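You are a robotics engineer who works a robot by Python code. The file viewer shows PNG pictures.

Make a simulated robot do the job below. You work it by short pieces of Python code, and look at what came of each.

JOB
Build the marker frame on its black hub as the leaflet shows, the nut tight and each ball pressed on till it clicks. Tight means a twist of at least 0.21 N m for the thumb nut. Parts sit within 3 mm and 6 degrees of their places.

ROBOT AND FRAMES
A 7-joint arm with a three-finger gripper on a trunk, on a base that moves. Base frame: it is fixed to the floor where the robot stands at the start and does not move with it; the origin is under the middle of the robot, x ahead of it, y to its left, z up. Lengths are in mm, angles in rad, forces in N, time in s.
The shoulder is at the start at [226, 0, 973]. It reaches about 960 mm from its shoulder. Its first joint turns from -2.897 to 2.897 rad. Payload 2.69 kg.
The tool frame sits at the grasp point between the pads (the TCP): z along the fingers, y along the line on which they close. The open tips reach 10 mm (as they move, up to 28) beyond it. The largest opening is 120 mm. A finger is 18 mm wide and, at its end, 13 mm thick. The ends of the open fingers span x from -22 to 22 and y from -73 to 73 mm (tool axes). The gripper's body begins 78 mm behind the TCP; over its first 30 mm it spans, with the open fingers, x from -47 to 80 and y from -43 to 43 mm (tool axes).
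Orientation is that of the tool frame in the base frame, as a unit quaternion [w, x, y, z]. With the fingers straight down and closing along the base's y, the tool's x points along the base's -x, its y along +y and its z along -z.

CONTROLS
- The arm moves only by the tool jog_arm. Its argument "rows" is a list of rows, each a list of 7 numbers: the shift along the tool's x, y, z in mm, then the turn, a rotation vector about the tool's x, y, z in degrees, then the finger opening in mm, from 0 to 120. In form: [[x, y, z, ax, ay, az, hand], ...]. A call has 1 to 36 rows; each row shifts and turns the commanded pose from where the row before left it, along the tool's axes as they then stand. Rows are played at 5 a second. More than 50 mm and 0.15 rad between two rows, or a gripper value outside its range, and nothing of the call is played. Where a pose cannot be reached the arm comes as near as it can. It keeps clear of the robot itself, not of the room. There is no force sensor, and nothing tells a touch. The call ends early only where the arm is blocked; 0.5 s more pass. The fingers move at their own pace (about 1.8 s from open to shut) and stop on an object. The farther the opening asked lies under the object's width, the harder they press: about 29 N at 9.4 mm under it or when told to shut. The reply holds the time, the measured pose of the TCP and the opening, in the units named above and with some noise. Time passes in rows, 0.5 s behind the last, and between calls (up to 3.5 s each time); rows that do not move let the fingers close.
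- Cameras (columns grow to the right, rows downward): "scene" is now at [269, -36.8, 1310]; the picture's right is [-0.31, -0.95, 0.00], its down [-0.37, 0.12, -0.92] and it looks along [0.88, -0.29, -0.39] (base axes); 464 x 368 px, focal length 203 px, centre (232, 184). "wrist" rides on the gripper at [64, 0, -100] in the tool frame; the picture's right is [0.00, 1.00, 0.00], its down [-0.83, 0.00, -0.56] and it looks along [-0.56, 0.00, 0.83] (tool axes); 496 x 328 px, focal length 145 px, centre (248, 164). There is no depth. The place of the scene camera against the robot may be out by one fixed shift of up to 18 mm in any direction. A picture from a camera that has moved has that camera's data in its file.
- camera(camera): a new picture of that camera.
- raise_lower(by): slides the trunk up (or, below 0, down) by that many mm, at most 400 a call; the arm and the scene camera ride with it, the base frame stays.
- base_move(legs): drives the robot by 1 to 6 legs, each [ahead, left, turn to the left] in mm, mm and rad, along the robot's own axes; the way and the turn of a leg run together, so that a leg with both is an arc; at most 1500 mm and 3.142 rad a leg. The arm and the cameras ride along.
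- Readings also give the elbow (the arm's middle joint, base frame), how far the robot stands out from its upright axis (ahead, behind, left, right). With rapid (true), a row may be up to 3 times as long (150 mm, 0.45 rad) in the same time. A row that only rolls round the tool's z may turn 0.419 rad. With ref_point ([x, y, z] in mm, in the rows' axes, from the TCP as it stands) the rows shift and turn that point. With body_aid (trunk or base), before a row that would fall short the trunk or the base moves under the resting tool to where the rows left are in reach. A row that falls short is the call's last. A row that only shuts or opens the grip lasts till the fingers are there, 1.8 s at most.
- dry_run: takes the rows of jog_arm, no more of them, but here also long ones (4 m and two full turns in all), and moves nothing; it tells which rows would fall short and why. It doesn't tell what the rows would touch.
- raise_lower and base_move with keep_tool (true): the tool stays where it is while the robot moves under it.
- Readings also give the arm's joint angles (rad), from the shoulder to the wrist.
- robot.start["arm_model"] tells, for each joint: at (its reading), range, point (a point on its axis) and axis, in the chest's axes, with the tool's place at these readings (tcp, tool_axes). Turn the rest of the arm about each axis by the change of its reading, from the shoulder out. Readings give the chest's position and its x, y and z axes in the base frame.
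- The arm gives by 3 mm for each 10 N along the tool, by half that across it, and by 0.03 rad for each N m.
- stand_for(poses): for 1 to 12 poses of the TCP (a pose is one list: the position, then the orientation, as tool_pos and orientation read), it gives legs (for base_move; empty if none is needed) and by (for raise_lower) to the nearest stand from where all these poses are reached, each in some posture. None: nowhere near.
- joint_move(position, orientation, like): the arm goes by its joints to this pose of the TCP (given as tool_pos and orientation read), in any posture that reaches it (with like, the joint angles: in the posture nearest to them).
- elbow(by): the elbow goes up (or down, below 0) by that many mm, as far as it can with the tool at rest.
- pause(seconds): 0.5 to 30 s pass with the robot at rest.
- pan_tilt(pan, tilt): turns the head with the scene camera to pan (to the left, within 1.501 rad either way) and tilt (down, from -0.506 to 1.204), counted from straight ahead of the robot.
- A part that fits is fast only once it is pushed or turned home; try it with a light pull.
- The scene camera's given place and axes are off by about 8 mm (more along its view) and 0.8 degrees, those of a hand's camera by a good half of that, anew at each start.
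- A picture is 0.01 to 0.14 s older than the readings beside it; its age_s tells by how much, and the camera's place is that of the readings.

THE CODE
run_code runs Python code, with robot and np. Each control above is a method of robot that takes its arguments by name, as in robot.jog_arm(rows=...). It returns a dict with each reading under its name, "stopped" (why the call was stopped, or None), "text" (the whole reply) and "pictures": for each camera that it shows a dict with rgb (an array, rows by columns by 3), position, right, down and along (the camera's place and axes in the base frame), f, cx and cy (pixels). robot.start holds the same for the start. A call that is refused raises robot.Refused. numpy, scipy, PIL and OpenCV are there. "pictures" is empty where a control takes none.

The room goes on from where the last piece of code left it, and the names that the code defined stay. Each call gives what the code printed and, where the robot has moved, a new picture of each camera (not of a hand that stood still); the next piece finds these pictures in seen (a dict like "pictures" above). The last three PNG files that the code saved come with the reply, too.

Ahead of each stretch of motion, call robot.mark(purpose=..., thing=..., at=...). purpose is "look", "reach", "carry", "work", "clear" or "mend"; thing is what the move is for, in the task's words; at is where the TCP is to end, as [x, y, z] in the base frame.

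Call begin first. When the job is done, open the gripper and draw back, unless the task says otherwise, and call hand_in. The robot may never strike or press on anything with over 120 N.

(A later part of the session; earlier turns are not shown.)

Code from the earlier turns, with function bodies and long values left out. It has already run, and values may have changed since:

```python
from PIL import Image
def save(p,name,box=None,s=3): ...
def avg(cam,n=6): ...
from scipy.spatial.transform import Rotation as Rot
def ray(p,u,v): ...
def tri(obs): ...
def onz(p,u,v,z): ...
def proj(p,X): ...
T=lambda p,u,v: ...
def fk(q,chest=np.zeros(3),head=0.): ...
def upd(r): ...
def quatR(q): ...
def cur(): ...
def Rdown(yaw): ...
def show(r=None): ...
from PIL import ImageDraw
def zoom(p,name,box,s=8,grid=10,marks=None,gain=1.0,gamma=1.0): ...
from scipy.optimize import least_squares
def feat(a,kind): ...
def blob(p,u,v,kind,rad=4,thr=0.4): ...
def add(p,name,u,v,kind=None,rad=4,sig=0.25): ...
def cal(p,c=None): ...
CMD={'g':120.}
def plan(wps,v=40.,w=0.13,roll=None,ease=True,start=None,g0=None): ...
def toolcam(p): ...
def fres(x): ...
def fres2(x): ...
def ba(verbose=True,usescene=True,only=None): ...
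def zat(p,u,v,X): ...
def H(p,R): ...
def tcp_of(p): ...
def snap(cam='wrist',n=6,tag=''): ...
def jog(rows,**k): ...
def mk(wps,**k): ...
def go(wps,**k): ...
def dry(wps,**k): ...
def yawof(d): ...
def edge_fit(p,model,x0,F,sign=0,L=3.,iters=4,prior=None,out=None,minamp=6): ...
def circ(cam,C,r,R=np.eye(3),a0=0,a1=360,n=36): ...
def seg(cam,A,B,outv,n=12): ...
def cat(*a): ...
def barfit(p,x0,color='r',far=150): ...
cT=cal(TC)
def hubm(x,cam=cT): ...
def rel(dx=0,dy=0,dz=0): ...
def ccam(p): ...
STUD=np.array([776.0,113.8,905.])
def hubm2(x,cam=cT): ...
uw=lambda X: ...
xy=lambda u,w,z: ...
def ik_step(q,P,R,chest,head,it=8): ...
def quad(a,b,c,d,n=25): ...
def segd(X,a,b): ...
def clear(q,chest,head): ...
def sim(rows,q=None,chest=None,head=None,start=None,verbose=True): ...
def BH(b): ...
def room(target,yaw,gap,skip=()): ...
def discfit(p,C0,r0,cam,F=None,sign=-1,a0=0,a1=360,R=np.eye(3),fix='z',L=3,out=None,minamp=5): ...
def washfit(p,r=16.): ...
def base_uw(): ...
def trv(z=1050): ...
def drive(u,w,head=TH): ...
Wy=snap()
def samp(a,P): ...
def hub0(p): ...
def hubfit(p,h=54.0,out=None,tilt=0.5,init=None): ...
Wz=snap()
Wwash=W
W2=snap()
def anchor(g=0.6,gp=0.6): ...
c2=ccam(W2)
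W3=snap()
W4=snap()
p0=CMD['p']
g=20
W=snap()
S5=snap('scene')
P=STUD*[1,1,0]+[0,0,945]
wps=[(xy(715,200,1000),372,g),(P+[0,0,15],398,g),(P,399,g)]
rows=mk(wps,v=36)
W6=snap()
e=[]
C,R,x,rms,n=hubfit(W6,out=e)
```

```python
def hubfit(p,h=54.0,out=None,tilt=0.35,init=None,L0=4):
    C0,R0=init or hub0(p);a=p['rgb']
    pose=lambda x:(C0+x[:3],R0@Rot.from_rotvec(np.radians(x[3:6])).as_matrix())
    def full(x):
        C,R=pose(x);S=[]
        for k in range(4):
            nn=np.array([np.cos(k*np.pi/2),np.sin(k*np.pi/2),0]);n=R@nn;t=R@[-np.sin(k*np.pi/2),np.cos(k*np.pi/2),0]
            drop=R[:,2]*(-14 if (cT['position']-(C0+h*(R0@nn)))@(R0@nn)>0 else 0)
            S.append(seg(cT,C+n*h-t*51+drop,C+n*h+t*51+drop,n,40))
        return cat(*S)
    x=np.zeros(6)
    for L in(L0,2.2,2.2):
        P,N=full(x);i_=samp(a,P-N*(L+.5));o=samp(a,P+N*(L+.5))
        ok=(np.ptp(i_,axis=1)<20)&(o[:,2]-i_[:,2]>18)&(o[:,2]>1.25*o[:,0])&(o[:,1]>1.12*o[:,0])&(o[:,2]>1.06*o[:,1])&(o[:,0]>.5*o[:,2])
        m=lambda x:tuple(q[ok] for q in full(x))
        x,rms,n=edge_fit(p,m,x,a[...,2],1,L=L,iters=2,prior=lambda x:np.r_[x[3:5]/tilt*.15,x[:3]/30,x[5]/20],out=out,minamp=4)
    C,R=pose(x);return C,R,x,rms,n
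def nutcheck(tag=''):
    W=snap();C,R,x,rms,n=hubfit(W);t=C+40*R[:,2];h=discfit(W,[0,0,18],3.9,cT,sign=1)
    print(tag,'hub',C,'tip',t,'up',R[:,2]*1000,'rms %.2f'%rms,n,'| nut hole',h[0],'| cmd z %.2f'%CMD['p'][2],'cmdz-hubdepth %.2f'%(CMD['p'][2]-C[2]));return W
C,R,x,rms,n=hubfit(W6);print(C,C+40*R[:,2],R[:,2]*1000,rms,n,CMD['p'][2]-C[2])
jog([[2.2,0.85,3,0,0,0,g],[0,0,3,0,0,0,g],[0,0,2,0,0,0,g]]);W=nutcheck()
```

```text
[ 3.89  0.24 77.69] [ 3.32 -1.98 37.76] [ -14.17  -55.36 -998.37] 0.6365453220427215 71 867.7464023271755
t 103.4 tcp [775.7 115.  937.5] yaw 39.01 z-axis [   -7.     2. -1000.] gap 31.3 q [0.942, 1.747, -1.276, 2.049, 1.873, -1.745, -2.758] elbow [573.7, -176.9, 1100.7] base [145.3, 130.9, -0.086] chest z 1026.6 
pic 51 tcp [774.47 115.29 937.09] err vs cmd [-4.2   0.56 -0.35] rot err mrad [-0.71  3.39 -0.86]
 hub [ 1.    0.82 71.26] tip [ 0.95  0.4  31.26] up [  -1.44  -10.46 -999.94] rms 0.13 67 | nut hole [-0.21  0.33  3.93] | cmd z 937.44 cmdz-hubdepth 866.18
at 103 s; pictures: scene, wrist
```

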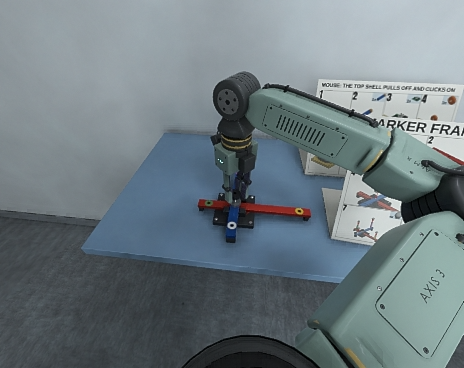

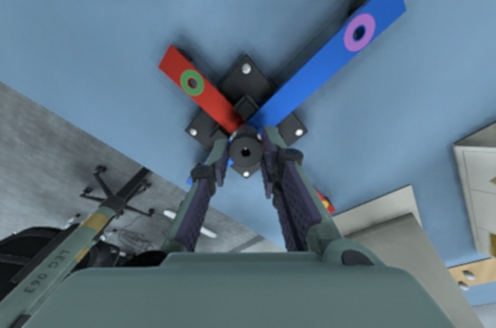

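```python
W7=W
def screwm(C,R,s,hh,r,which): return cat(*[circ(cT,C+R@[s*sx,s*sy,hh],r,R,0,360,16) for sx,sy in which])
ALL4=[(-1,-1),(1,-1),(-1,1),(1,1)]
for p in(Wy,Wz,Wwash,W7):
    C,R,x,rms,n=hubfit(p);print(rms,n,edge_fit(p,lambda x:screwm(C,R,x[0],x[1],x[2],ALL4),[46,1,4],p['rgb'].mean(2),-1,L=2))
def hubfit(p,h=54.0,out=None,tilt=0.35,init=None,L0=4,SS=(46,0.8,3.8)):
    C0,R0=init or hub0(p);a=p['rgb'];gray=a.mean(2)
    pose=lambda x:(C0+x[:3],R0@Rot.from_rotvec(np.radians(x[3:6])).as_matrix())
    def full(x):
        C,R=pose(x);S=[]
        for k in range(4):
            nn=np.array([np.cos(k*np.pi/2),np.sin(k*np.pi/2),0]);n=R@nn;t=R@[-np.sin(k*np.pi/2),np.cos(k*np.pi/2),0]
            drop=R[:,2]*(-14 if (cT['position']-(C0+h*(R0@nn)))@(R0@nn)>0 else 0)
            S.append(seg(cT,C+n*h-t*51+drop,C+n*h+t*51+drop,n,40))
        return cat(*S)
    # screws first, as blobs
    vis=[];uv=[]
    for s in ALL4:
        X=C0+R0@[46*s[0],46*s[1],1];q=proj(cT,X);rad=4*cT['f']/((X-cT['position'])@cT['along'])
        if not(8<q[0]<488 and 8<q[1]<245):continue
        b=np.array(blob(p,*q,'bright',rad*1.5+1));ring=samp(a,b+np.array([[np.cos(t),np.sin(t)] for t in np.arange(0,6.28,.785)])*(rad*1.55+.7));c=samp(a,b[None])[0]
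        if np.ptp(c)<30 and c.mean()>1.6*np.median(ring.mean(1)) and np.median(np.ptp(ring,axis=1))<18: vis.append(s);uv.append(b)
    x=np.zeros(6);pr=lambda x:np.r_[x[3:5]/tilt*.15,x[:3]/30,x[5]/20]
    if vis:
        x=least_squares(lambda x:np.r_[(proj(cT,np.array([pose(x)[0]+pose(x)[1]@[46*s[0],46*s[1],1] for s in vis]))-uv).ravel()*.5,x[3:6]/.2*.15,x[2]/3*.15,x[:2]/30],x,loss='soft_l1',f_scale=.3).x
    for L in(2.5 if len(vis)>1 else L0,2,2):
        P,N=full(x);i_=samp(a,P-N*(L+.5));o=samp(a,P+N*(L+.5))
        ok=(np.ptp(i_,axis=1)<20)&(o[:,2]-i_[:,2]>28)&(o[:,2]>1.25*o[:,0])&(o[:,1]>1.12*o[:,0])&(o[:,2]>1.06*o[:,1])&(o[:,0]>.5*o[:,2])
        def m(x):
            P,N=full(x);S=[(P[ok],N[ok])]
            if vis: P,N=screwm(*pose(x),*SS,vis);S.append((P,-N))
            return cat(*S)
        x,rms,n=edge_fit(p,m,x,a[...,2],1,L=L,iters=2,prior=pr,out=out,minamp=4)
    C,R=pose(x);return C,R,x,rms,(n,len(vis))
for p in(Wy,Wz,Wwash,W6,W7):
    C,R,x,rms,n=hubfit(p);print(C,C+40*R[:,2],R[:,2]*1000,'%.2f'%rms,n,'%.2f'%(p['cmd'][0][2]-C[2]))
```

```text
0.12581570209130707 101 (array([45.56,  2.55,  4.02]), 0.23182552987825247, 64)
0.12098935073409571 93 (array([45.5 ,  2.8 ,  4.06]), 0.2439528491736907, 64)
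0.1517936397275094 92 (array([45.48,  2.84,  3.98]), 0.28599933199627714, 64)
0.1278911901514762 67 (array([45.  ,  4.15,  3.9 ]), 0.17991472722304105, 64)
[ 2.43  0.02 75.49] [ 1.57  0.13 35.5 ] [ -21.39    2.87 -999.77] 0.26 (147, 3) 864.51
[ 0.47 -0.1  64.64] [-0.38  0.09 24.65] [ -21.39    4.62 -999.76] 0.30 (140, 3) 864.86
[ 0.17 -0.23 48.75] [-0.97 -0.16  8.77] [ -28.35    1.66 -999.6 ] 0.34 (138, 3) 865.15
[ 1.47  1.73 80.03] [ 0.45  1.65 40.05] [ -25.47   -1.93 -999.67] 0.37 (97, 3) 865.41
[-0.04  0.84 71.38] [-0.96  0.74 31.39] [ -22.88   -2.55 -999.73] 0.39 (97, 3) 866.05
at 103 s; pictures: none, as the robot has not moved
```

```python
import functools
_hf=hubfit
hubfit=functools.partial(_hf,SS=(45.5,2.7,4.0))
for p in(Wy,Wz,Wwash,W6,W7):
    C,R,x,rms,n=hubfit(p);print(C,C+40*R[:,2],R[:,2]*1000,'%.2f'%rms,n,'%.2f'%(p['cmd'][0][2]-C[2]))
zoom(W7,'a.png',(205,115,285,185),12,grid=5,gamma=.6)
```

```text
[ 2.64  0.03 75.73] [ 2.24  0.19 35.73] [ -10.15    4.03 -999.94] 0.17 (145, 3) 864.27
[ 0.66 -0.09 64.91] [ 0.25  0.13 24.91] [ -10.29    5.42 -999.93] 0.18 (139, 3) 864.59
[ 0.38 -0.21 49.15] [-0.25 -0.1   9.16] [ -15.79    2.81 -999.87] 0.21 (138, 3) 864.75
[ 2.02  1.62 79.98] [ 1.44  1.4  39.99] [ -14.46   -5.7  -999.88] 0.24 (100, 3) 865.46
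[ 0.49  0.81 71.41] [ 0.03  0.57 31.41] [ -11.54   -5.95 -999.92] 0.22 (96, 3) 866.03
at 103 s; pictures: a.png
```

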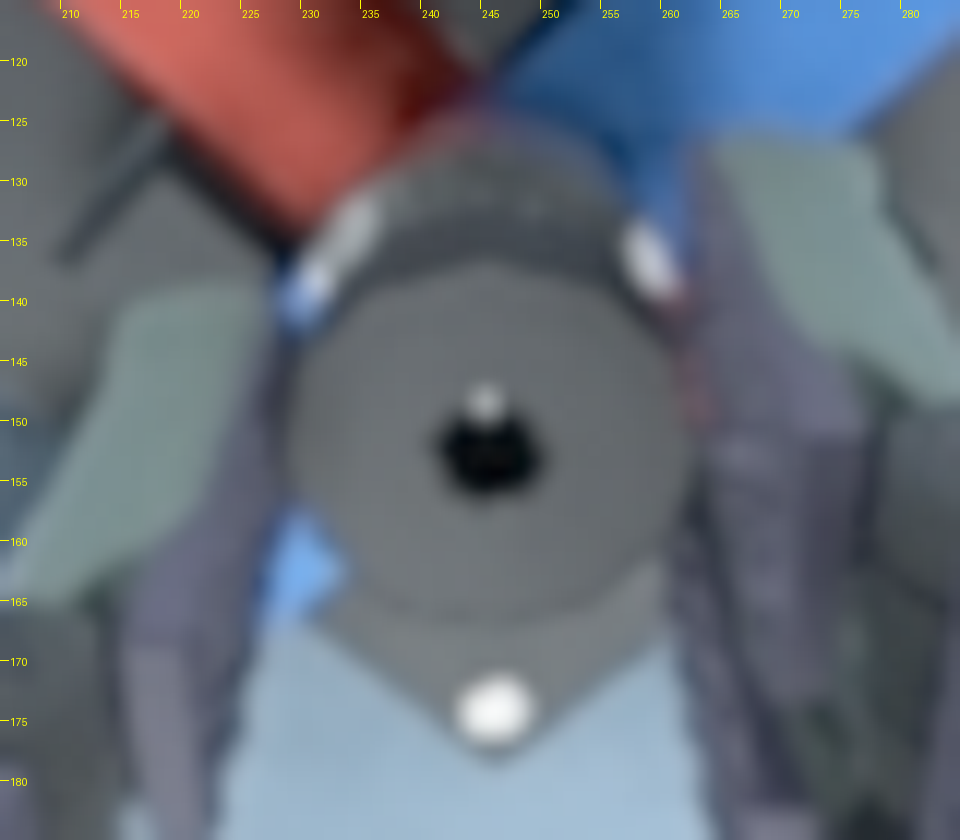

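```python
jog([[0.1,0.35,2,0,0,0,g],[0,0,1.5,0,0,0,g],[0,0,1.5,0,0,0,g]]);W8=nutcheck();zoom(W8,'a.png',(205,115,285,185),12,grid=5,gamma=.6)
```

```text
t 104.1 tcp [778.2 114.6 937.3] yaw 39.01 z-axis [   -2.    -1. -1000.] gap 31.3 q [0.948, 1.763, -1.281, 2.047, 1.88, -1.733, -2.763] elbow [577.7, -180.7, 1100.9] base [145.3, 130.9, -0.086] chest z 1024.3 
pic 52 tcp [773.46 114.33 935.33] err vs cmd [-5.5  -0.19  2.9 ] rot err mrad [-0.02 -1.02 -2.2 ]
 hub [ 0.46  0.67 70.68] tip [ 0.24  0.63 30.68] up [  -5.56   -0.93 -999.98] rms 0.21 (96, 3) | nut hole [-0.28  0.32  3.9 ] | cmd z 932.44 cmdz-hubdepth 861.75
at 104 s; pictures: scene, wrist, a.png
```

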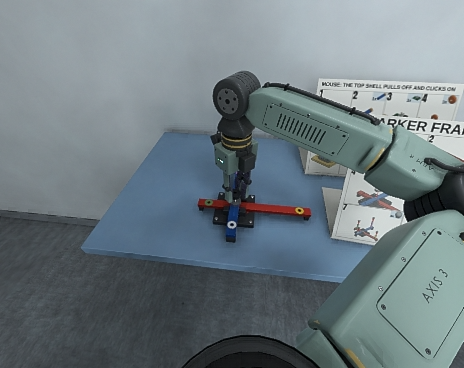

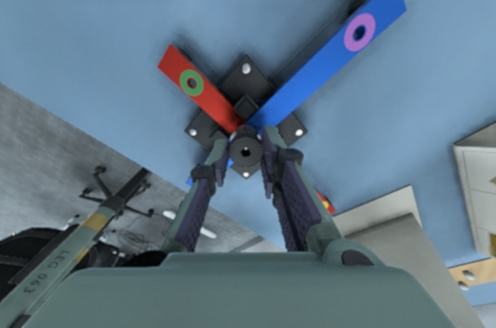

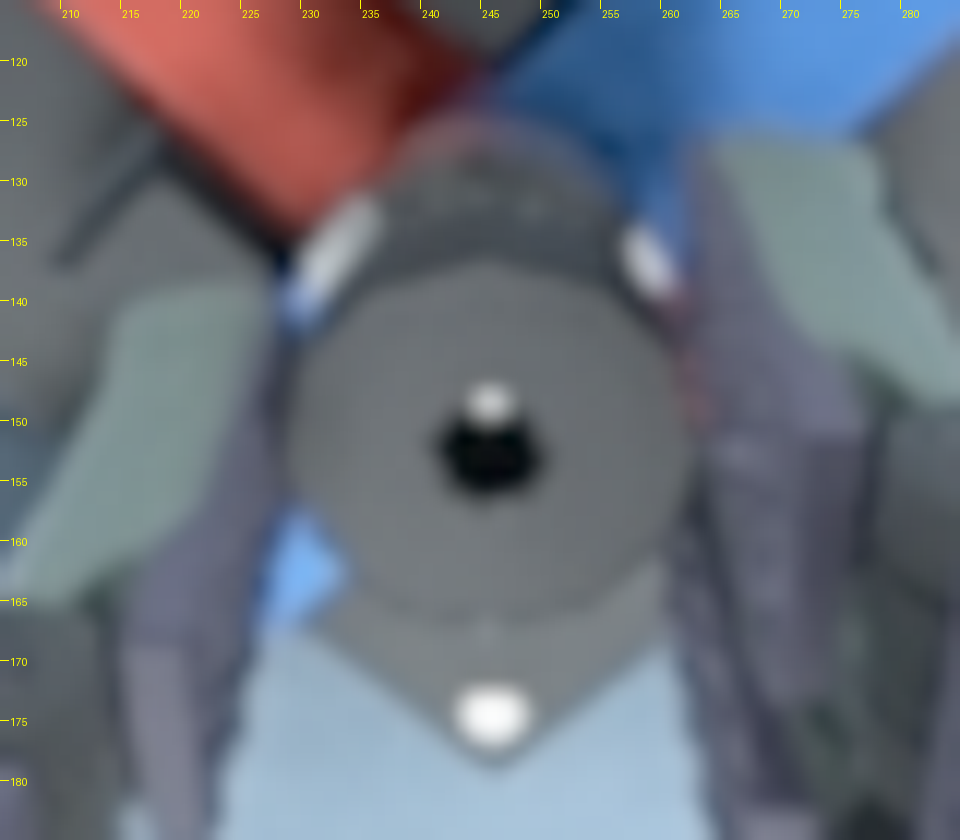

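```python
robot.mark(purpose="work", thing="thumb nut", at=[778,114,925])
jog([[0,0,0,0,0,a,g] for a in(8,14,17,17,17,17)]);W9=nutcheck();zoom(W9,'a.png',(205,115,285,185),12,grid=5,gamma=.6)
```

```text
t 105.7 tcp [777.9 115.7 931.3] yaw -51.18 z-axis [   -4.    -0. -1000.] gap 31.3 q [0.983, 1.899, -1.377, 2.056, 1.953, -1.585, -1.232] elbow [560.2, -170.8, 1147.8] base [145.3, 130.9, -0.086] chest z 1027.0 
pic 53 tcp [775.45 117.67 930.99] err vs cmd [-3.51  3.16 -1.45] rot err mrad [-3.41  4.39 -5.2 ]
 hub [ 1.62  0.62 65.75] tip [ 1.24  0.76 25.75] up [  -9.64    3.57 -999.95] rms 0.22 (135, 3) | nut hole [-0.23  0.51  4.16] | cmd z 932.44 cmdz-hubdepth 866.69
at 106 s; pictures: scene, wrist, a.png
```

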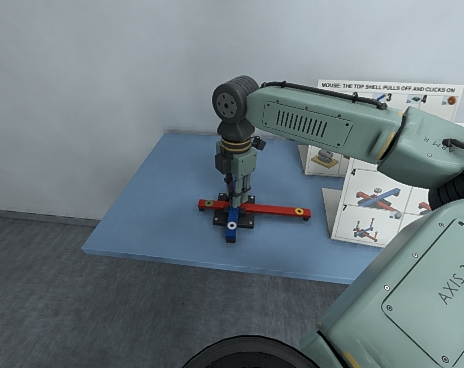

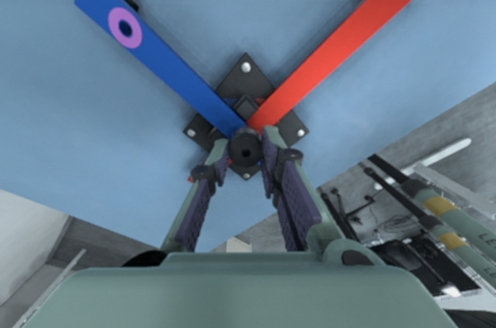

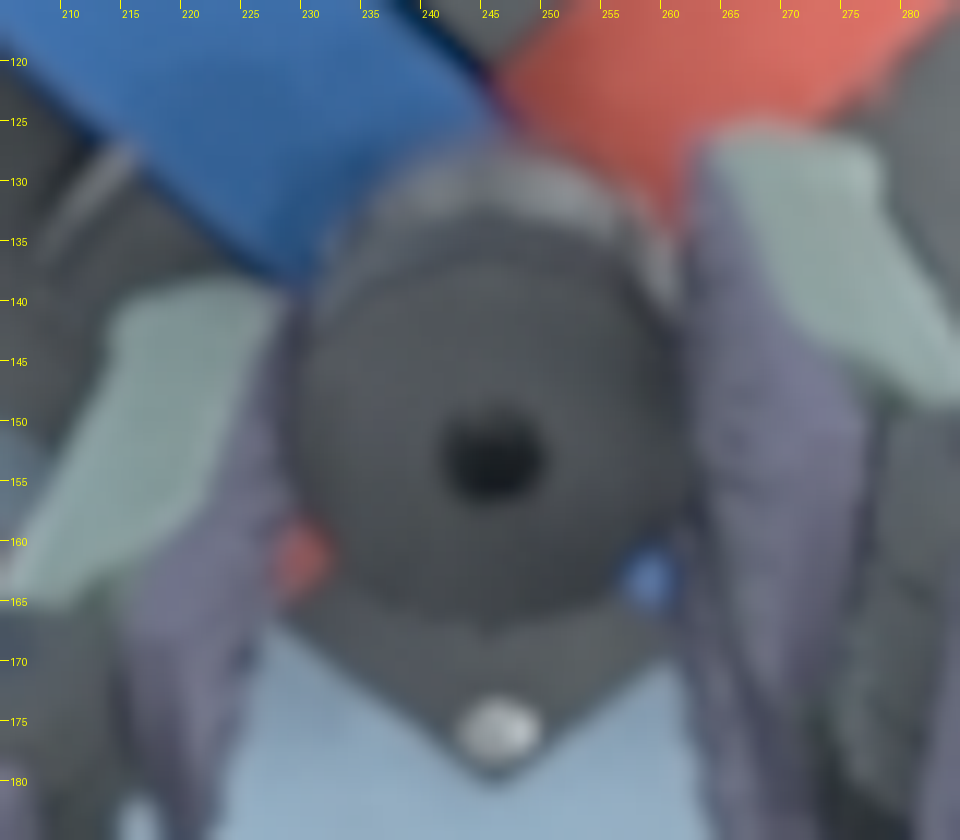

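```python
jog([[0.3,0.1,1.5,0,0,0,g],[0,0,1.5,0,0,0,g]]);W10=nutcheck();zoom(W10,'a.png',(205,115,285,185),12,grid=5,gamma=.6)
```

```text
t 106.6 tcp [777.8 115.9 928.3] yaw -51.03 z-axis [   -5.     3. -1000.] gap 31.3 q [0.983, 1.892, -1.381, 2.061, 1.948, -1.581, -1.234] elbow [562.4, -172.8, 1144.9] base [145.3, 130.9, -0.086] chest z 1027.0 
pic 54 tcp [774.53 118.25 927.82] err vs cmd [-4.54  4.02 -1.62] rot err mrad [-0.73  4.13 -0.48]
 hub [ 2.08  0.54 62.68] tip [ 1.65  0.65 22.68] up [ -10.92    2.81 -999.94] rms 0.22 (134, 3) | nut hole [-1.44  0.57  3.92] | cmd z 929.44 cmdz-hubdepth 866.76
at 107 s; pictures: scene, wrist, a.png
```

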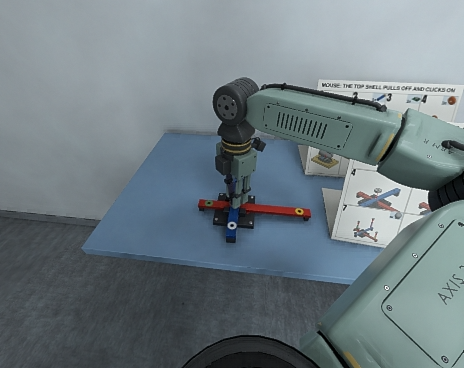

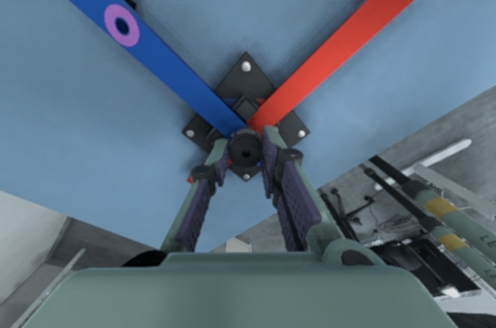

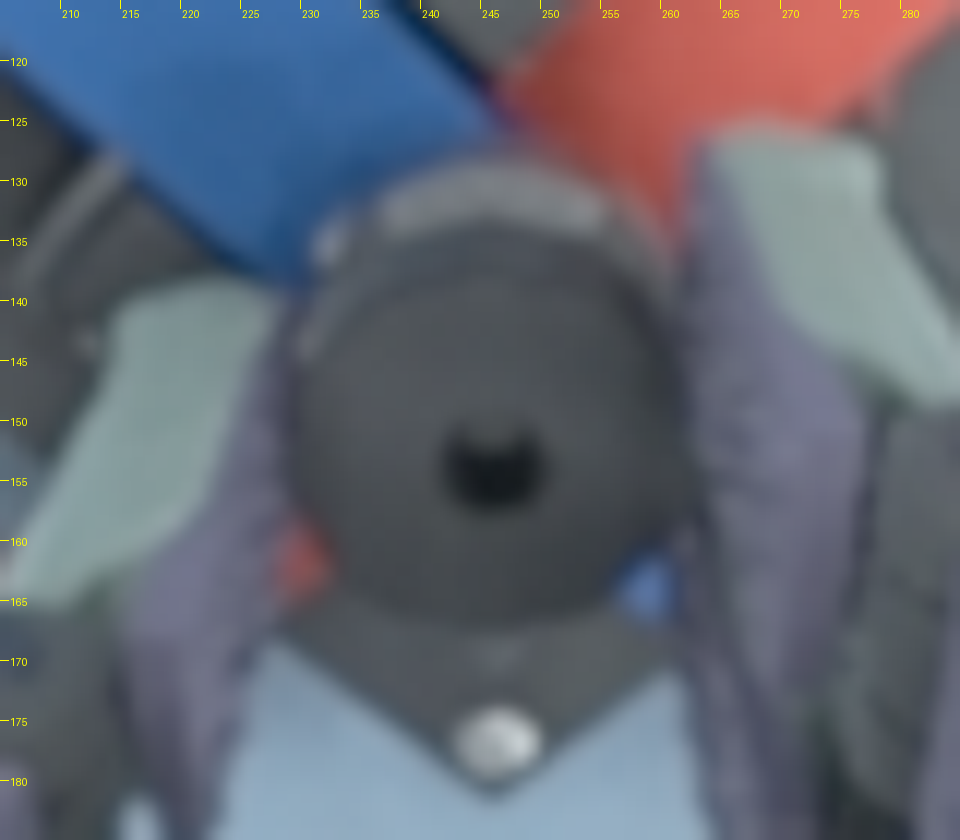

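```python
jog([[0.7,0.1,1.5,0,0,0,g],[0.3,0,1.5,0,0,0,g]]);W11=nutcheck();zoom(W11,'a.png',(205,115,285,185),12,grid=5,gamma=.6)
S11=snap('scene');zoom(S11,'b.png',(210,175,260,225),16,grid=5,gamma=.7)
```

```text
t 107.1 tcp [777.8 115.9 928.3] yaw -51.03 z-axis [   -5.     3. -1000.] gap 31.3 q [0.983, 1.89, -1.381, 2.061, 1.946, -1.581, -1.234] elbow [562.4, -172.8, 1144.9] base [145.3, 130.9, -0.086] chest z 1027.3 
pic 55 tcp [774.52 118.32 927.82] err vs cmd [-5.09  4.94  1.39] rot err mrad [-0.11  3.4  -0.76]
 hub [ 2.11  0.57 62.66] tip [ 1.65  0.62 22.67] up [ -11.43    1.29 -999.93] rms 0.22 (134, 3) | nut hole [-1.26  0.57  4.  ] | cmd z 926.43 cmdz-hubdepth 863.77
at 107 s; pictures: scene, wrist, a.png, b.png
```

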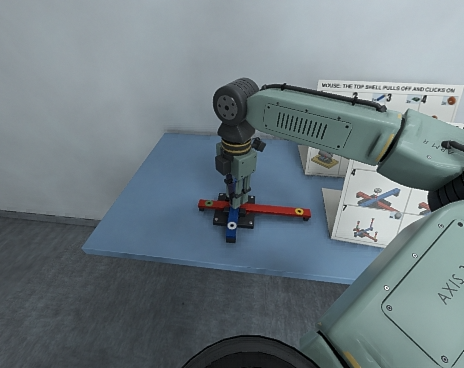

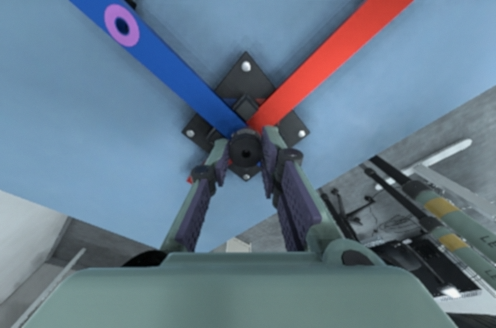

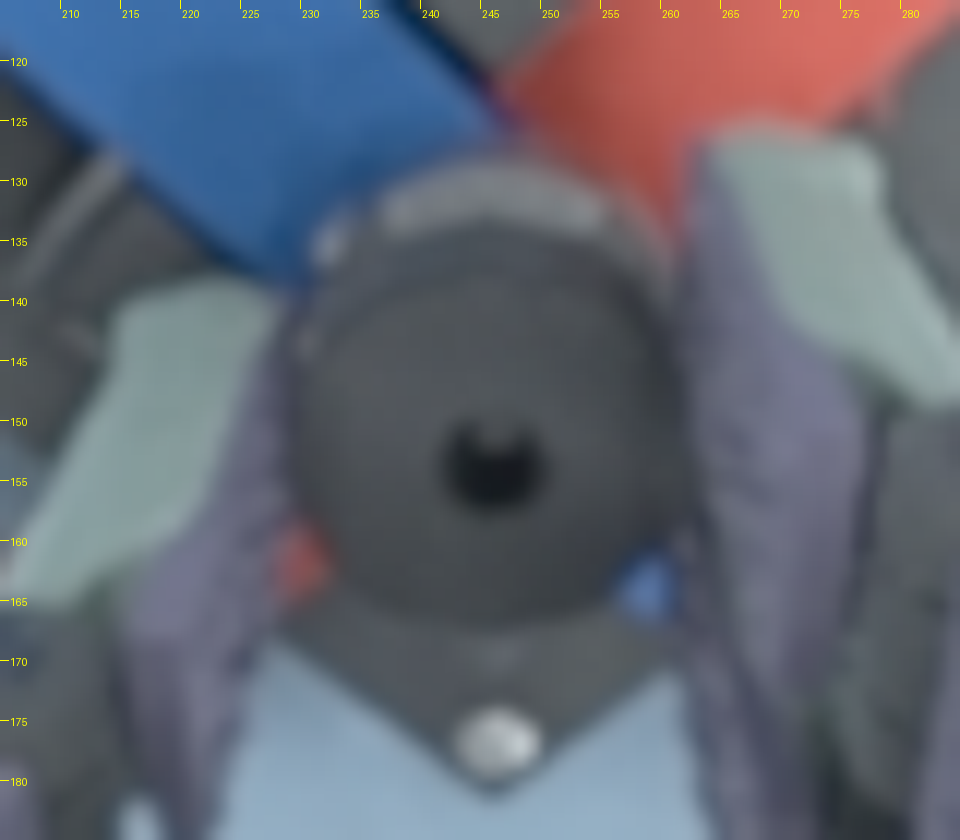

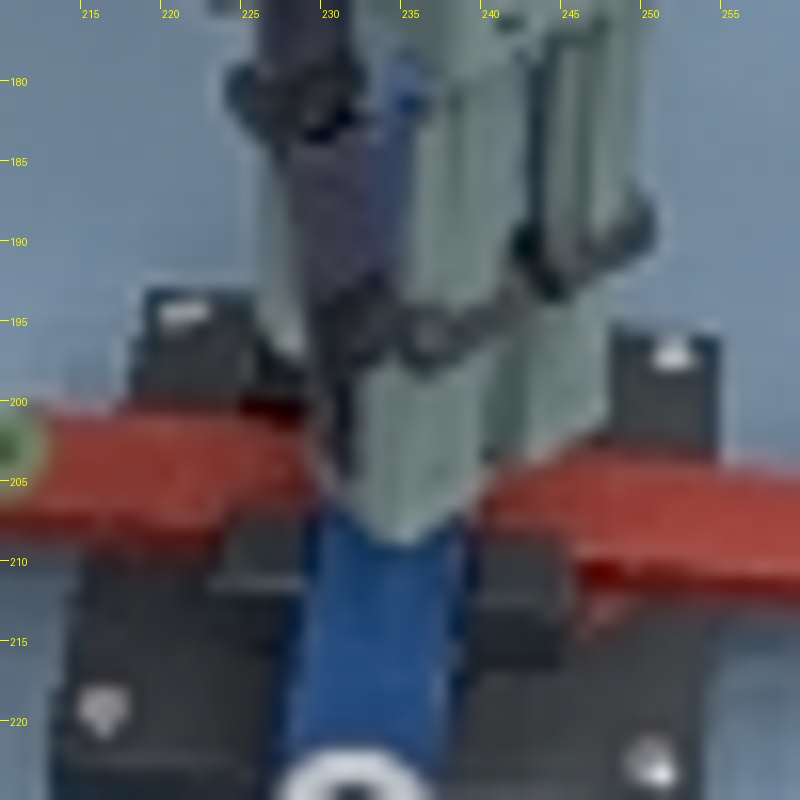

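```python
jog([[0,0,0,0,0,a,g] for a in(8,14,17,17,17,17)]);W12=nutcheck();zoom(W12,'a.png',(205,115,285,185),12,grid=5,gamma=.6)
```

```text
t 108.8 tcp [778.1 114.6 927.6] yaw -141.10 z-axis [    2.     5. -1000.] gap 31.3 q [0.991, 1.915, -1.391, 2.058, 1.96, -1.555, 0.326] elbow [556.2, -173.1, 1152.1] base [145.3, 130.9, -0.086] chest z 1024.8 
pic 57 tcp [778.04 117.25 927.56] err vs cmd [-1.58  3.87  1.12] rot err mrad [ 7.38 -0.63 -4.16]
 hub [ 2.14  0.3  62.47] tip [ 1.77  0.5  22.47] up [  -9.12    5.01 -999.95] rms 0.18 (144, 3) | nut hole [-0.92  0.49  4.27] | cmd z 926.43 cmdz-hubdepth 863.96
at 109 s; pictures: scene, wrist, a.png
```

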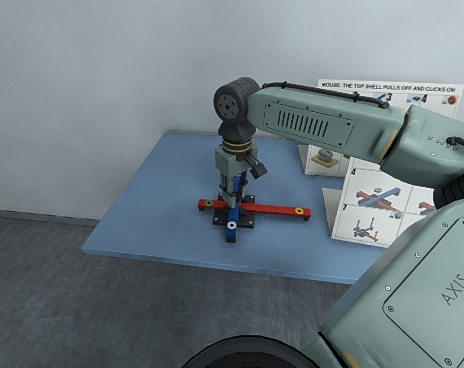

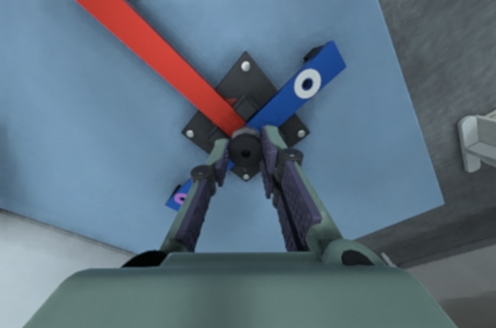

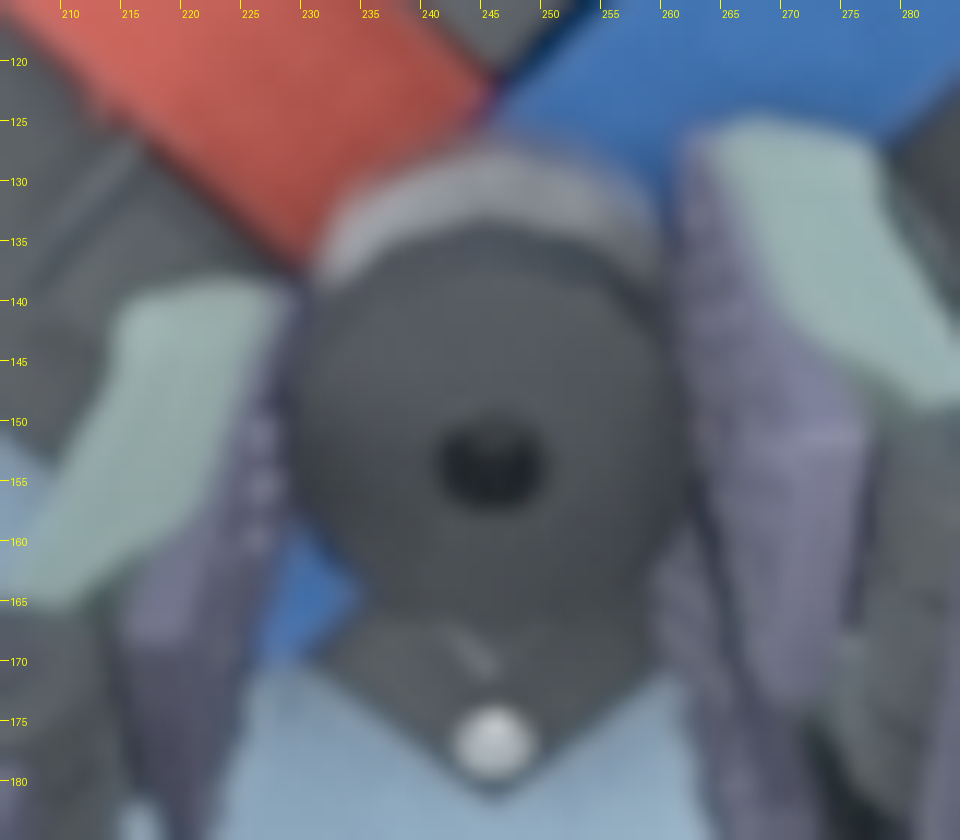

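```python
def strip(ps,name,box,s=8,lo=None,hi=None,marks=None,cols=3):
    ims=[]
    for k,p in enumerate(ps):
        a=p['rgb'][box[1]:box[3],box[0]:box[2]];l=np.percentile(a,2) if lo is None else lo;h=np.percentile(a,90) if hi is None else hi
        im=Image.fromarray(np.clip((a-l)/(h-l)*255,0,255).astype(np.uint8));im=im.resize((im.width*s,im.height*s),Image.BICUBIC);d=ImageDraw.Draw(im);d.text((3,3),str(p.get('id')),fill=(255,255,0))
        for u,v in (marks[k] if marks and isinstance(marks,dict) and k in marks else marks if marks is not None and not isinstance(marks,dict) else []):
            x=(u-box[0])*s;y=(v-box[1])*s;d.ellipse([x-1.5,y-1.5,x+1.5,y+1.5],fill=(0,255,0))
        ims.append(im)
    w,h=ims[0].size;out=Image.new('RGB',(w*min(cols,len(ims)),h*((len(ims)+cols-1)//cols)))
    for k,im in enumerate(ims): out.paste(im,((k%cols)*w,(k//cols)*h))
    out.save(name)
mk_=list(circ(cT,np.array([0.3,.35,18]),16,n=12)[0])+list(circ(cT,np.array([0.3,.35,18]),4.3,n=12)[0])
W13=snap(n=20)
strip([W4,W7,W8,W9,W10,W13],'a.png',(222,124,270,174),10,lo=5,hi=90,marks=mk_)
```

```text
pic 58 tcp [778.04 117.25 927.56] err vs cmd [-1.58  3.87  1.12] rot err mrad [ 7.38 -0.63 -4.16]
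at 109 s; pictures: a.png
```

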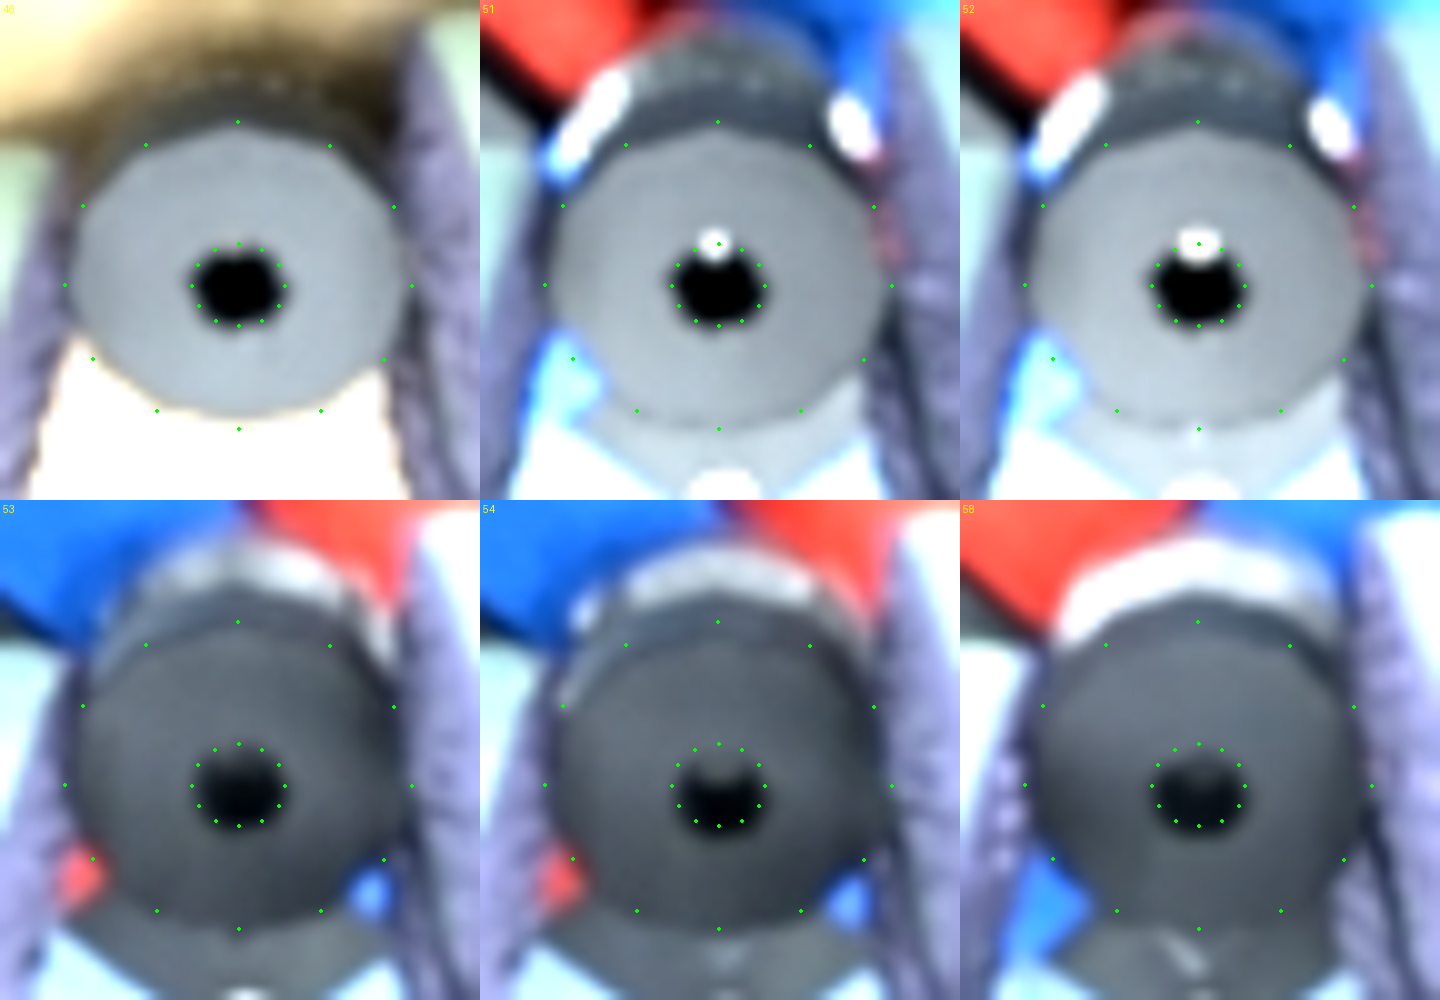

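```python
jog([[0,0,0.5,0,0,8,g]]+[[0,0,0,0,0,a,g] for a in(14,17,17,17,17)]);W14=nutcheck();strip([W10,W13,W14],'a.png',(222,124,270,174),10,lo=5,hi=110,marks=mk_)
```

```text
t 110.3 tcp [777.3 114.1 928.2] yaw 129.07 z-axis [   -0.     4. -1000.] gap 31.3 q [0.986, 1.887, -1.377, 2.061, 1.941, -1.585, 1.902] elbow [560.2, -173.1, 1146.2] base [145.3, 130.8, -0.086] chest z 1025.2 
pic 59 tcp [776.64 112.2  927.41] err vs cmd [-2.97 -1.18  1.48] rot err mrad [ 2.03 -2.4   1.41]
 hub [ 1.81  0.35 61.88] tip [ 1.67  0.32 21.88] up [  -3.38   -0.66 -999.99] rms 0.21 (116, 3) | nut hole [-0.4   0.34  4.59] | cmd z 925.93 cmdz-hubdepth 864.05
at 110 s; pictures: scene, wrist, a.png
```

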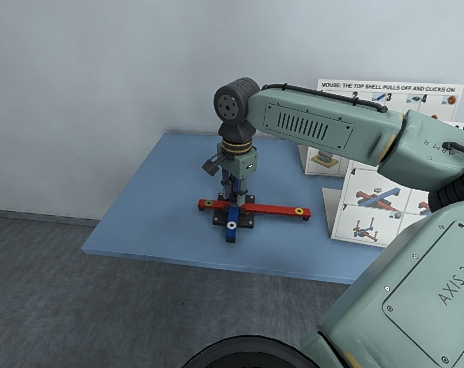

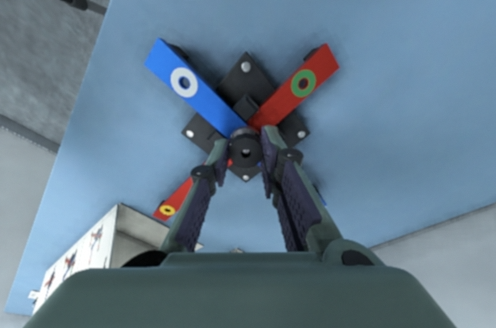

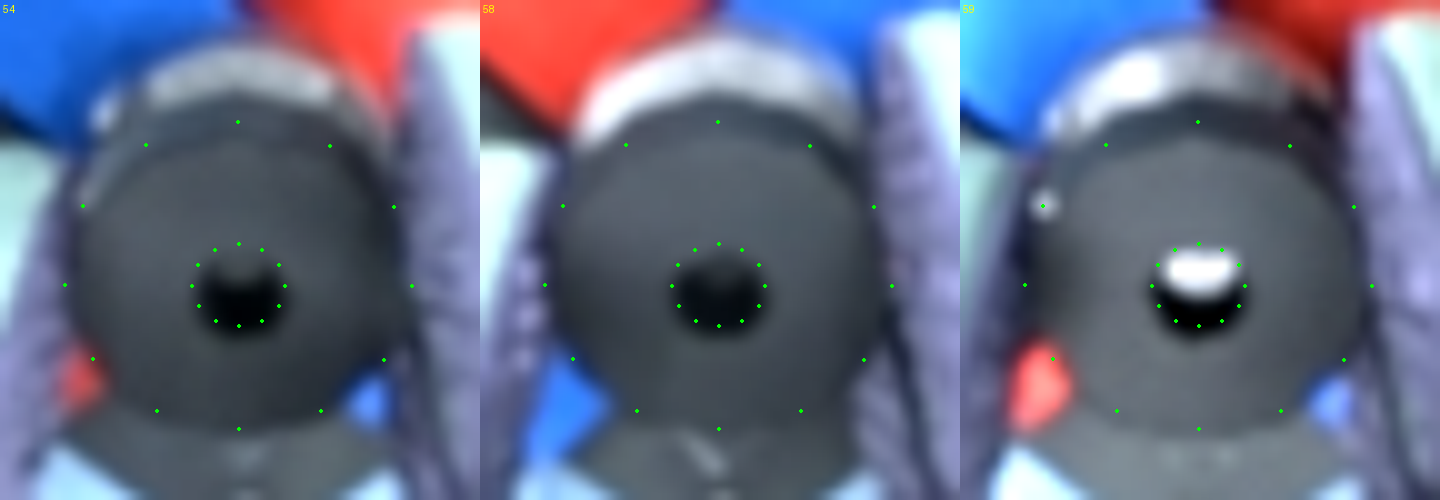

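```python
jog([[0,0,0,0,0,a,g] for a in(12,18,18,12)]+[[0,0,-1.5,0,0,0,g],[0,0,0,0,0,0,42]])
Wn1=nutcheck('open');
jog([[0,0,0,0,0,-a,42] for a in [10,20]+[23]*12+[16,8]])
Wn2=nutcheck('back')
strip([Wn1,Wn2],'a.png',(212,114,280,184),9,lo=5,hi=130,marks=mk_)
```

```text
t 111.9 tcp [777.8 114.6 928.1] yaw 69.22 z-axis [   -2.     6. -1000.] gap 41.7 q [1.002, 1.962, -1.415, 2.058, 1.991, -1.515, 2.92] elbow [554.2, -167.3, 1167.5] base [145.4, 130.9, -0.086] chest z 1025.6 
pic 60 tcp [774.98 114.38 927.62] err vs cmd [-4.64  0.99  0.19] rot err mrad [ 4.39 -1.51 -1.11]
open hub [ 0.47 -0.82 61.54] tip [ 0.26 -1.51 21.55] up [  -5.18  -17.34 -999.84] rms 0.21 (61, 2) | nut hole [-1.89 -1.05  4.14] | cmd z 927.43 cmdz-hubdepth 865.89
t 115.6 tcp [777.6 113.4 927.1] yaw 39.01 z-axis [    0.     0. -1000.] gap 41.7 q [0.942, 1.721, -1.286, 2.061, 1.841, -1.747, -2.754] elbow [578.0, -179.5, 1089.6] base [145.3, 130.9, -0.086] chest z 1026.6 
pic 61 tcp [775.99 112.34 926.57] err vs cmd [-3.62 -1.04 -0.86] rot err mrad [-1.83 -1.72  1.81]
back hub [ 0.35 -0.83 61.12] tip [ 0.17 -0.89 21.12] up [  -4.47   -1.64 -999.99] rms 0.21 (97, 3) | nut hole [-2.9  -1.11  4.16] | cmd z 927.43 cmdz-hubdepth 866.31
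at 116 s; pictures: scene, wrist, a.png
```

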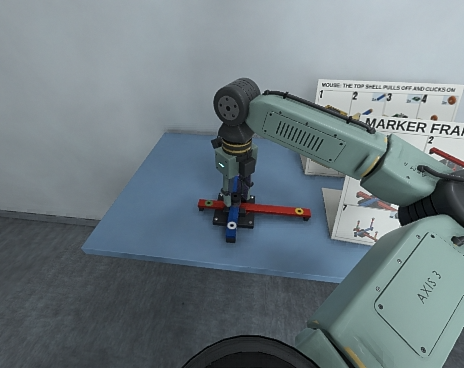

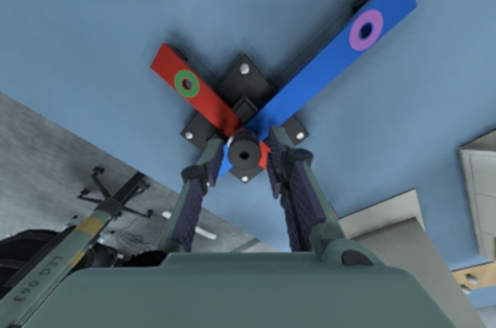

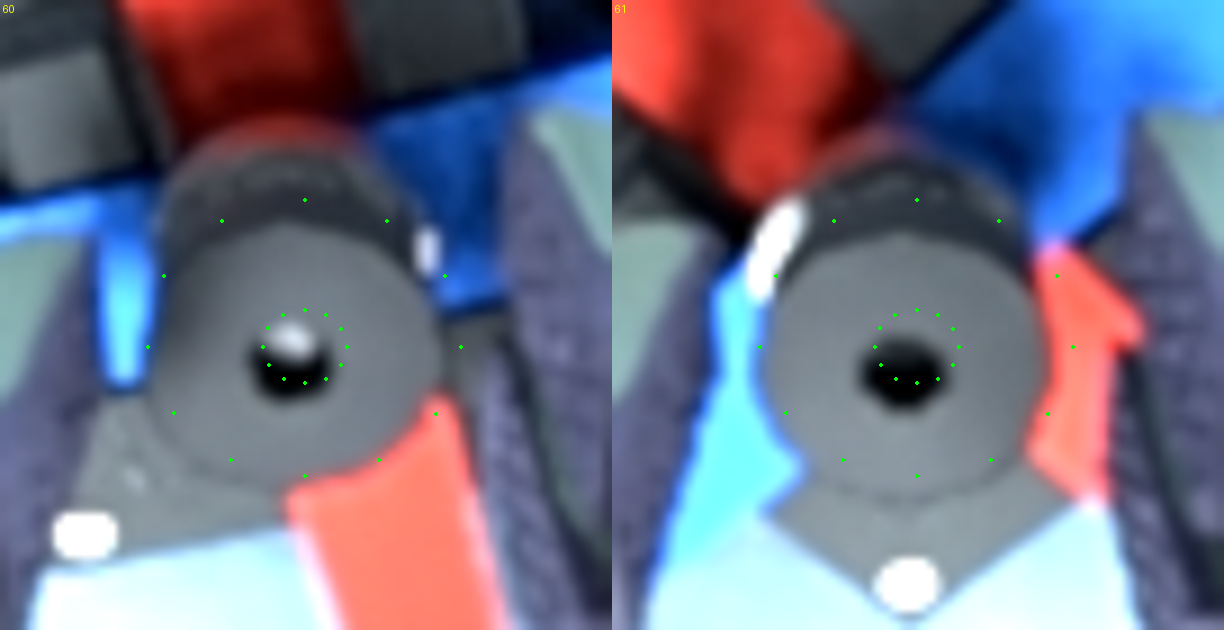

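```python
def nutfree(W):
    C,R,x,rms,n=hubfit(W);F=W['rgb'].mean(2)
    h=discfit(W,[0,0,16],4.2,cT,sign=1,a0=110,a1=250)[0]
    return C,R
jog([[0.2,-0.85,-4.5,0,0,0,42],[0,0,0,0,0,0,g]])
Wn3=nutcheck('closed')
def stroke(total=330,feed=1.4,g=20):
    body=total-8-16-16-8;n=int(np.ceil(body/21));
    return [[0,0,feed*.6,0,0,8,g],[0,0,0,0,0,16,g]]+[[0,0,0,0,0,body/n,g]]*n+[[0,0,0,0,0,16,g],[0,0,feed*.4,0,0,8,g]]
jog(stroke())
Wn4=nutcheck('turned')
strip([Wn3,Wn4],'a.png',(212,114,280,184),9,lo=5,hi=130,marks=mk_)
```

```text
t 116.5 tcp [776.8 115.2 931.9] yaw 39.01 z-axis [   -1.    -3. -1000.] gap 31.3 q [0.939, 1.726, -1.278, 2.056, 1.85, -1.752, -2.751] elbow [581.1, -177.8, 1091.9] base [145.3, 130.9, -0.086] chest z 1026.6 
pic 62 tcp [773.7  114.59 932.  ] err vs cmd [-5.54  0.43  0.06] rot err mrad [-3.05 -0.2  -1.6 ]
closed hub [-0.26  0.59 65.76] tip [-0.48  0.56 25.76] up [  -5.56   -0.84 -999.98] rms 0.21 (95, 3) | nut hole [-0.9   0.46  3.97] | cmd z 931.94 cmdz-hubdepth 866.17
t 120.5 tcp [776.9 115.6 929.3] yaw 68.97 z-axis [   -2.    -1. -1000.] gap 31.3 q [0.995, 1.955, -1.407, 2.058, 1.986, -1.529, 2.932] elbow [555.2, -169.3, 1163.2] base [145.3, 130.9, -0.086] chest z 1026.5 
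pic 63 tcp [775.46 114.55 929.13] err vs cmd [-3.78  0.38 -1.41] rot err mrad [ 1.01 -1.7  -1.68]
turned hub [-0.31  0.55 64.17] tip [-0.64 -0.31 24.18] up [  -8.18  -21.49 -999.74] rms 0.21 (64, 2) | nut hole [0.34 0.41 4.77] | cmd z 930.54 cmdz-hubdepth 866.37
at 120 s; pictures: scene, wrist, a.png
```

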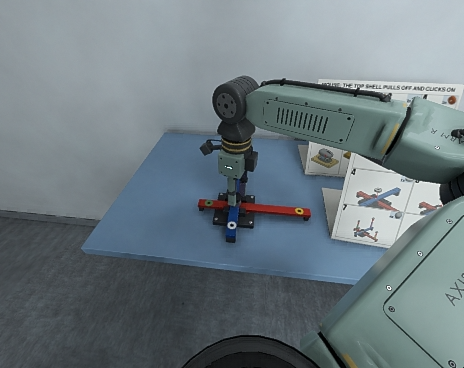

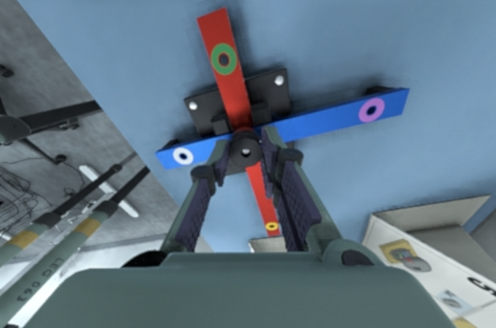

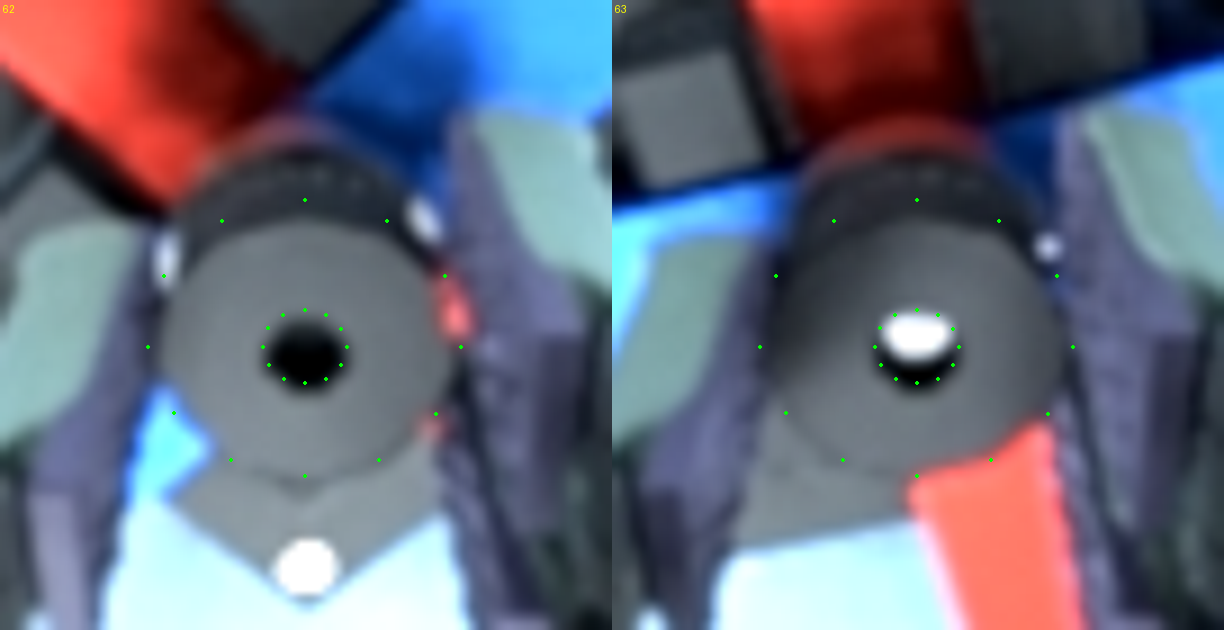

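```python
BACK=[[0,0,0,0,0,-a,42] for a in [10,20]+[23]*12+[16,8]]
jog([[0,0,0,0,0,0,42]]+BACK)
Wn5=nutcheck('back')
strip([Wn2,Wn5],'a.png',(212,114,280,184),9,lo=5,hi=130,marks=mk_)
def nutz(W):
    C,R,x,rms,n=hubfit(W);F=W['rgb'].mean(2);R=np.eye(3)*[1,-1,-1]
    ax=lambda h:np.array([C[0]-.004*h,C[1],C[2]-h])
    r1=edge_fit(W,lambda x:cat(circ(cT,ax(x[0])+[0,x[2],0],x[1],np.eye(3),-50,50,24),(lambda a:(a[0],-a[1]))(circ(cT,ax(x[0])+[0,x[2],0],x[1],np.eye(3),155,205,10))),[47,15,0],F,0,L=2.5,minamp=1.2)
    r2=edge_fit(W,lambda x:circ(cT,ax(x[0])+[0,x[2],0],x[1],np.eye(3),80,280,30),[47,4.2,0],F,1,L=2.5)
    print('nut top above plate',r1,r2)
nutz(Wn2);nutz(Wn5)
Sn=snap('scene');zoom(Sn,'b.png',(210,175,260,225),16,grid=5,gamma=.7)
```

```text
t 124.6 tcp [778.4 114.3 929.9] yaw 39.37 z-axis [   -3.     1. -1000.] gap 41.8 q [0.934, 1.71, -1.264, 2.053, 1.847, -1.773, -2.752] elbow [582.3, -179.0, 1085.8] base [145.3, 130.9, -0.086] chest z 1022.6 
pic 64 tcp [774.6  115.47 929.39] err vs cmd [-4.63  1.3  -1.15] rot err mrad [-2.6  -0.08  3.67]
back hub [ 0.28  0.12 64.38] tip [ 0.08 -0.01 24.38] up [  -4.78   -3.14 -999.98] rms 0.21 (96, 3) | nut hole [ 0.49 -0.16  4.75] | cmd z 930.54 cmdz-hubdepth 866.15
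nut top above plate (array([49.42, 15.4 , -0.49]), 0.758206624863553, 31) (array([48.33,  4.  , -0.14]), 0.1213731360210995, 30)
nut top above plate (array([48.73, 15.5 , -0.51]), 0.9430551631213059, 33) (array([46.37,  4.49, -0.22]), 0.16324301656113385, 30)
at 125 s; pictures: scene, wrist, a.png, b.png
```

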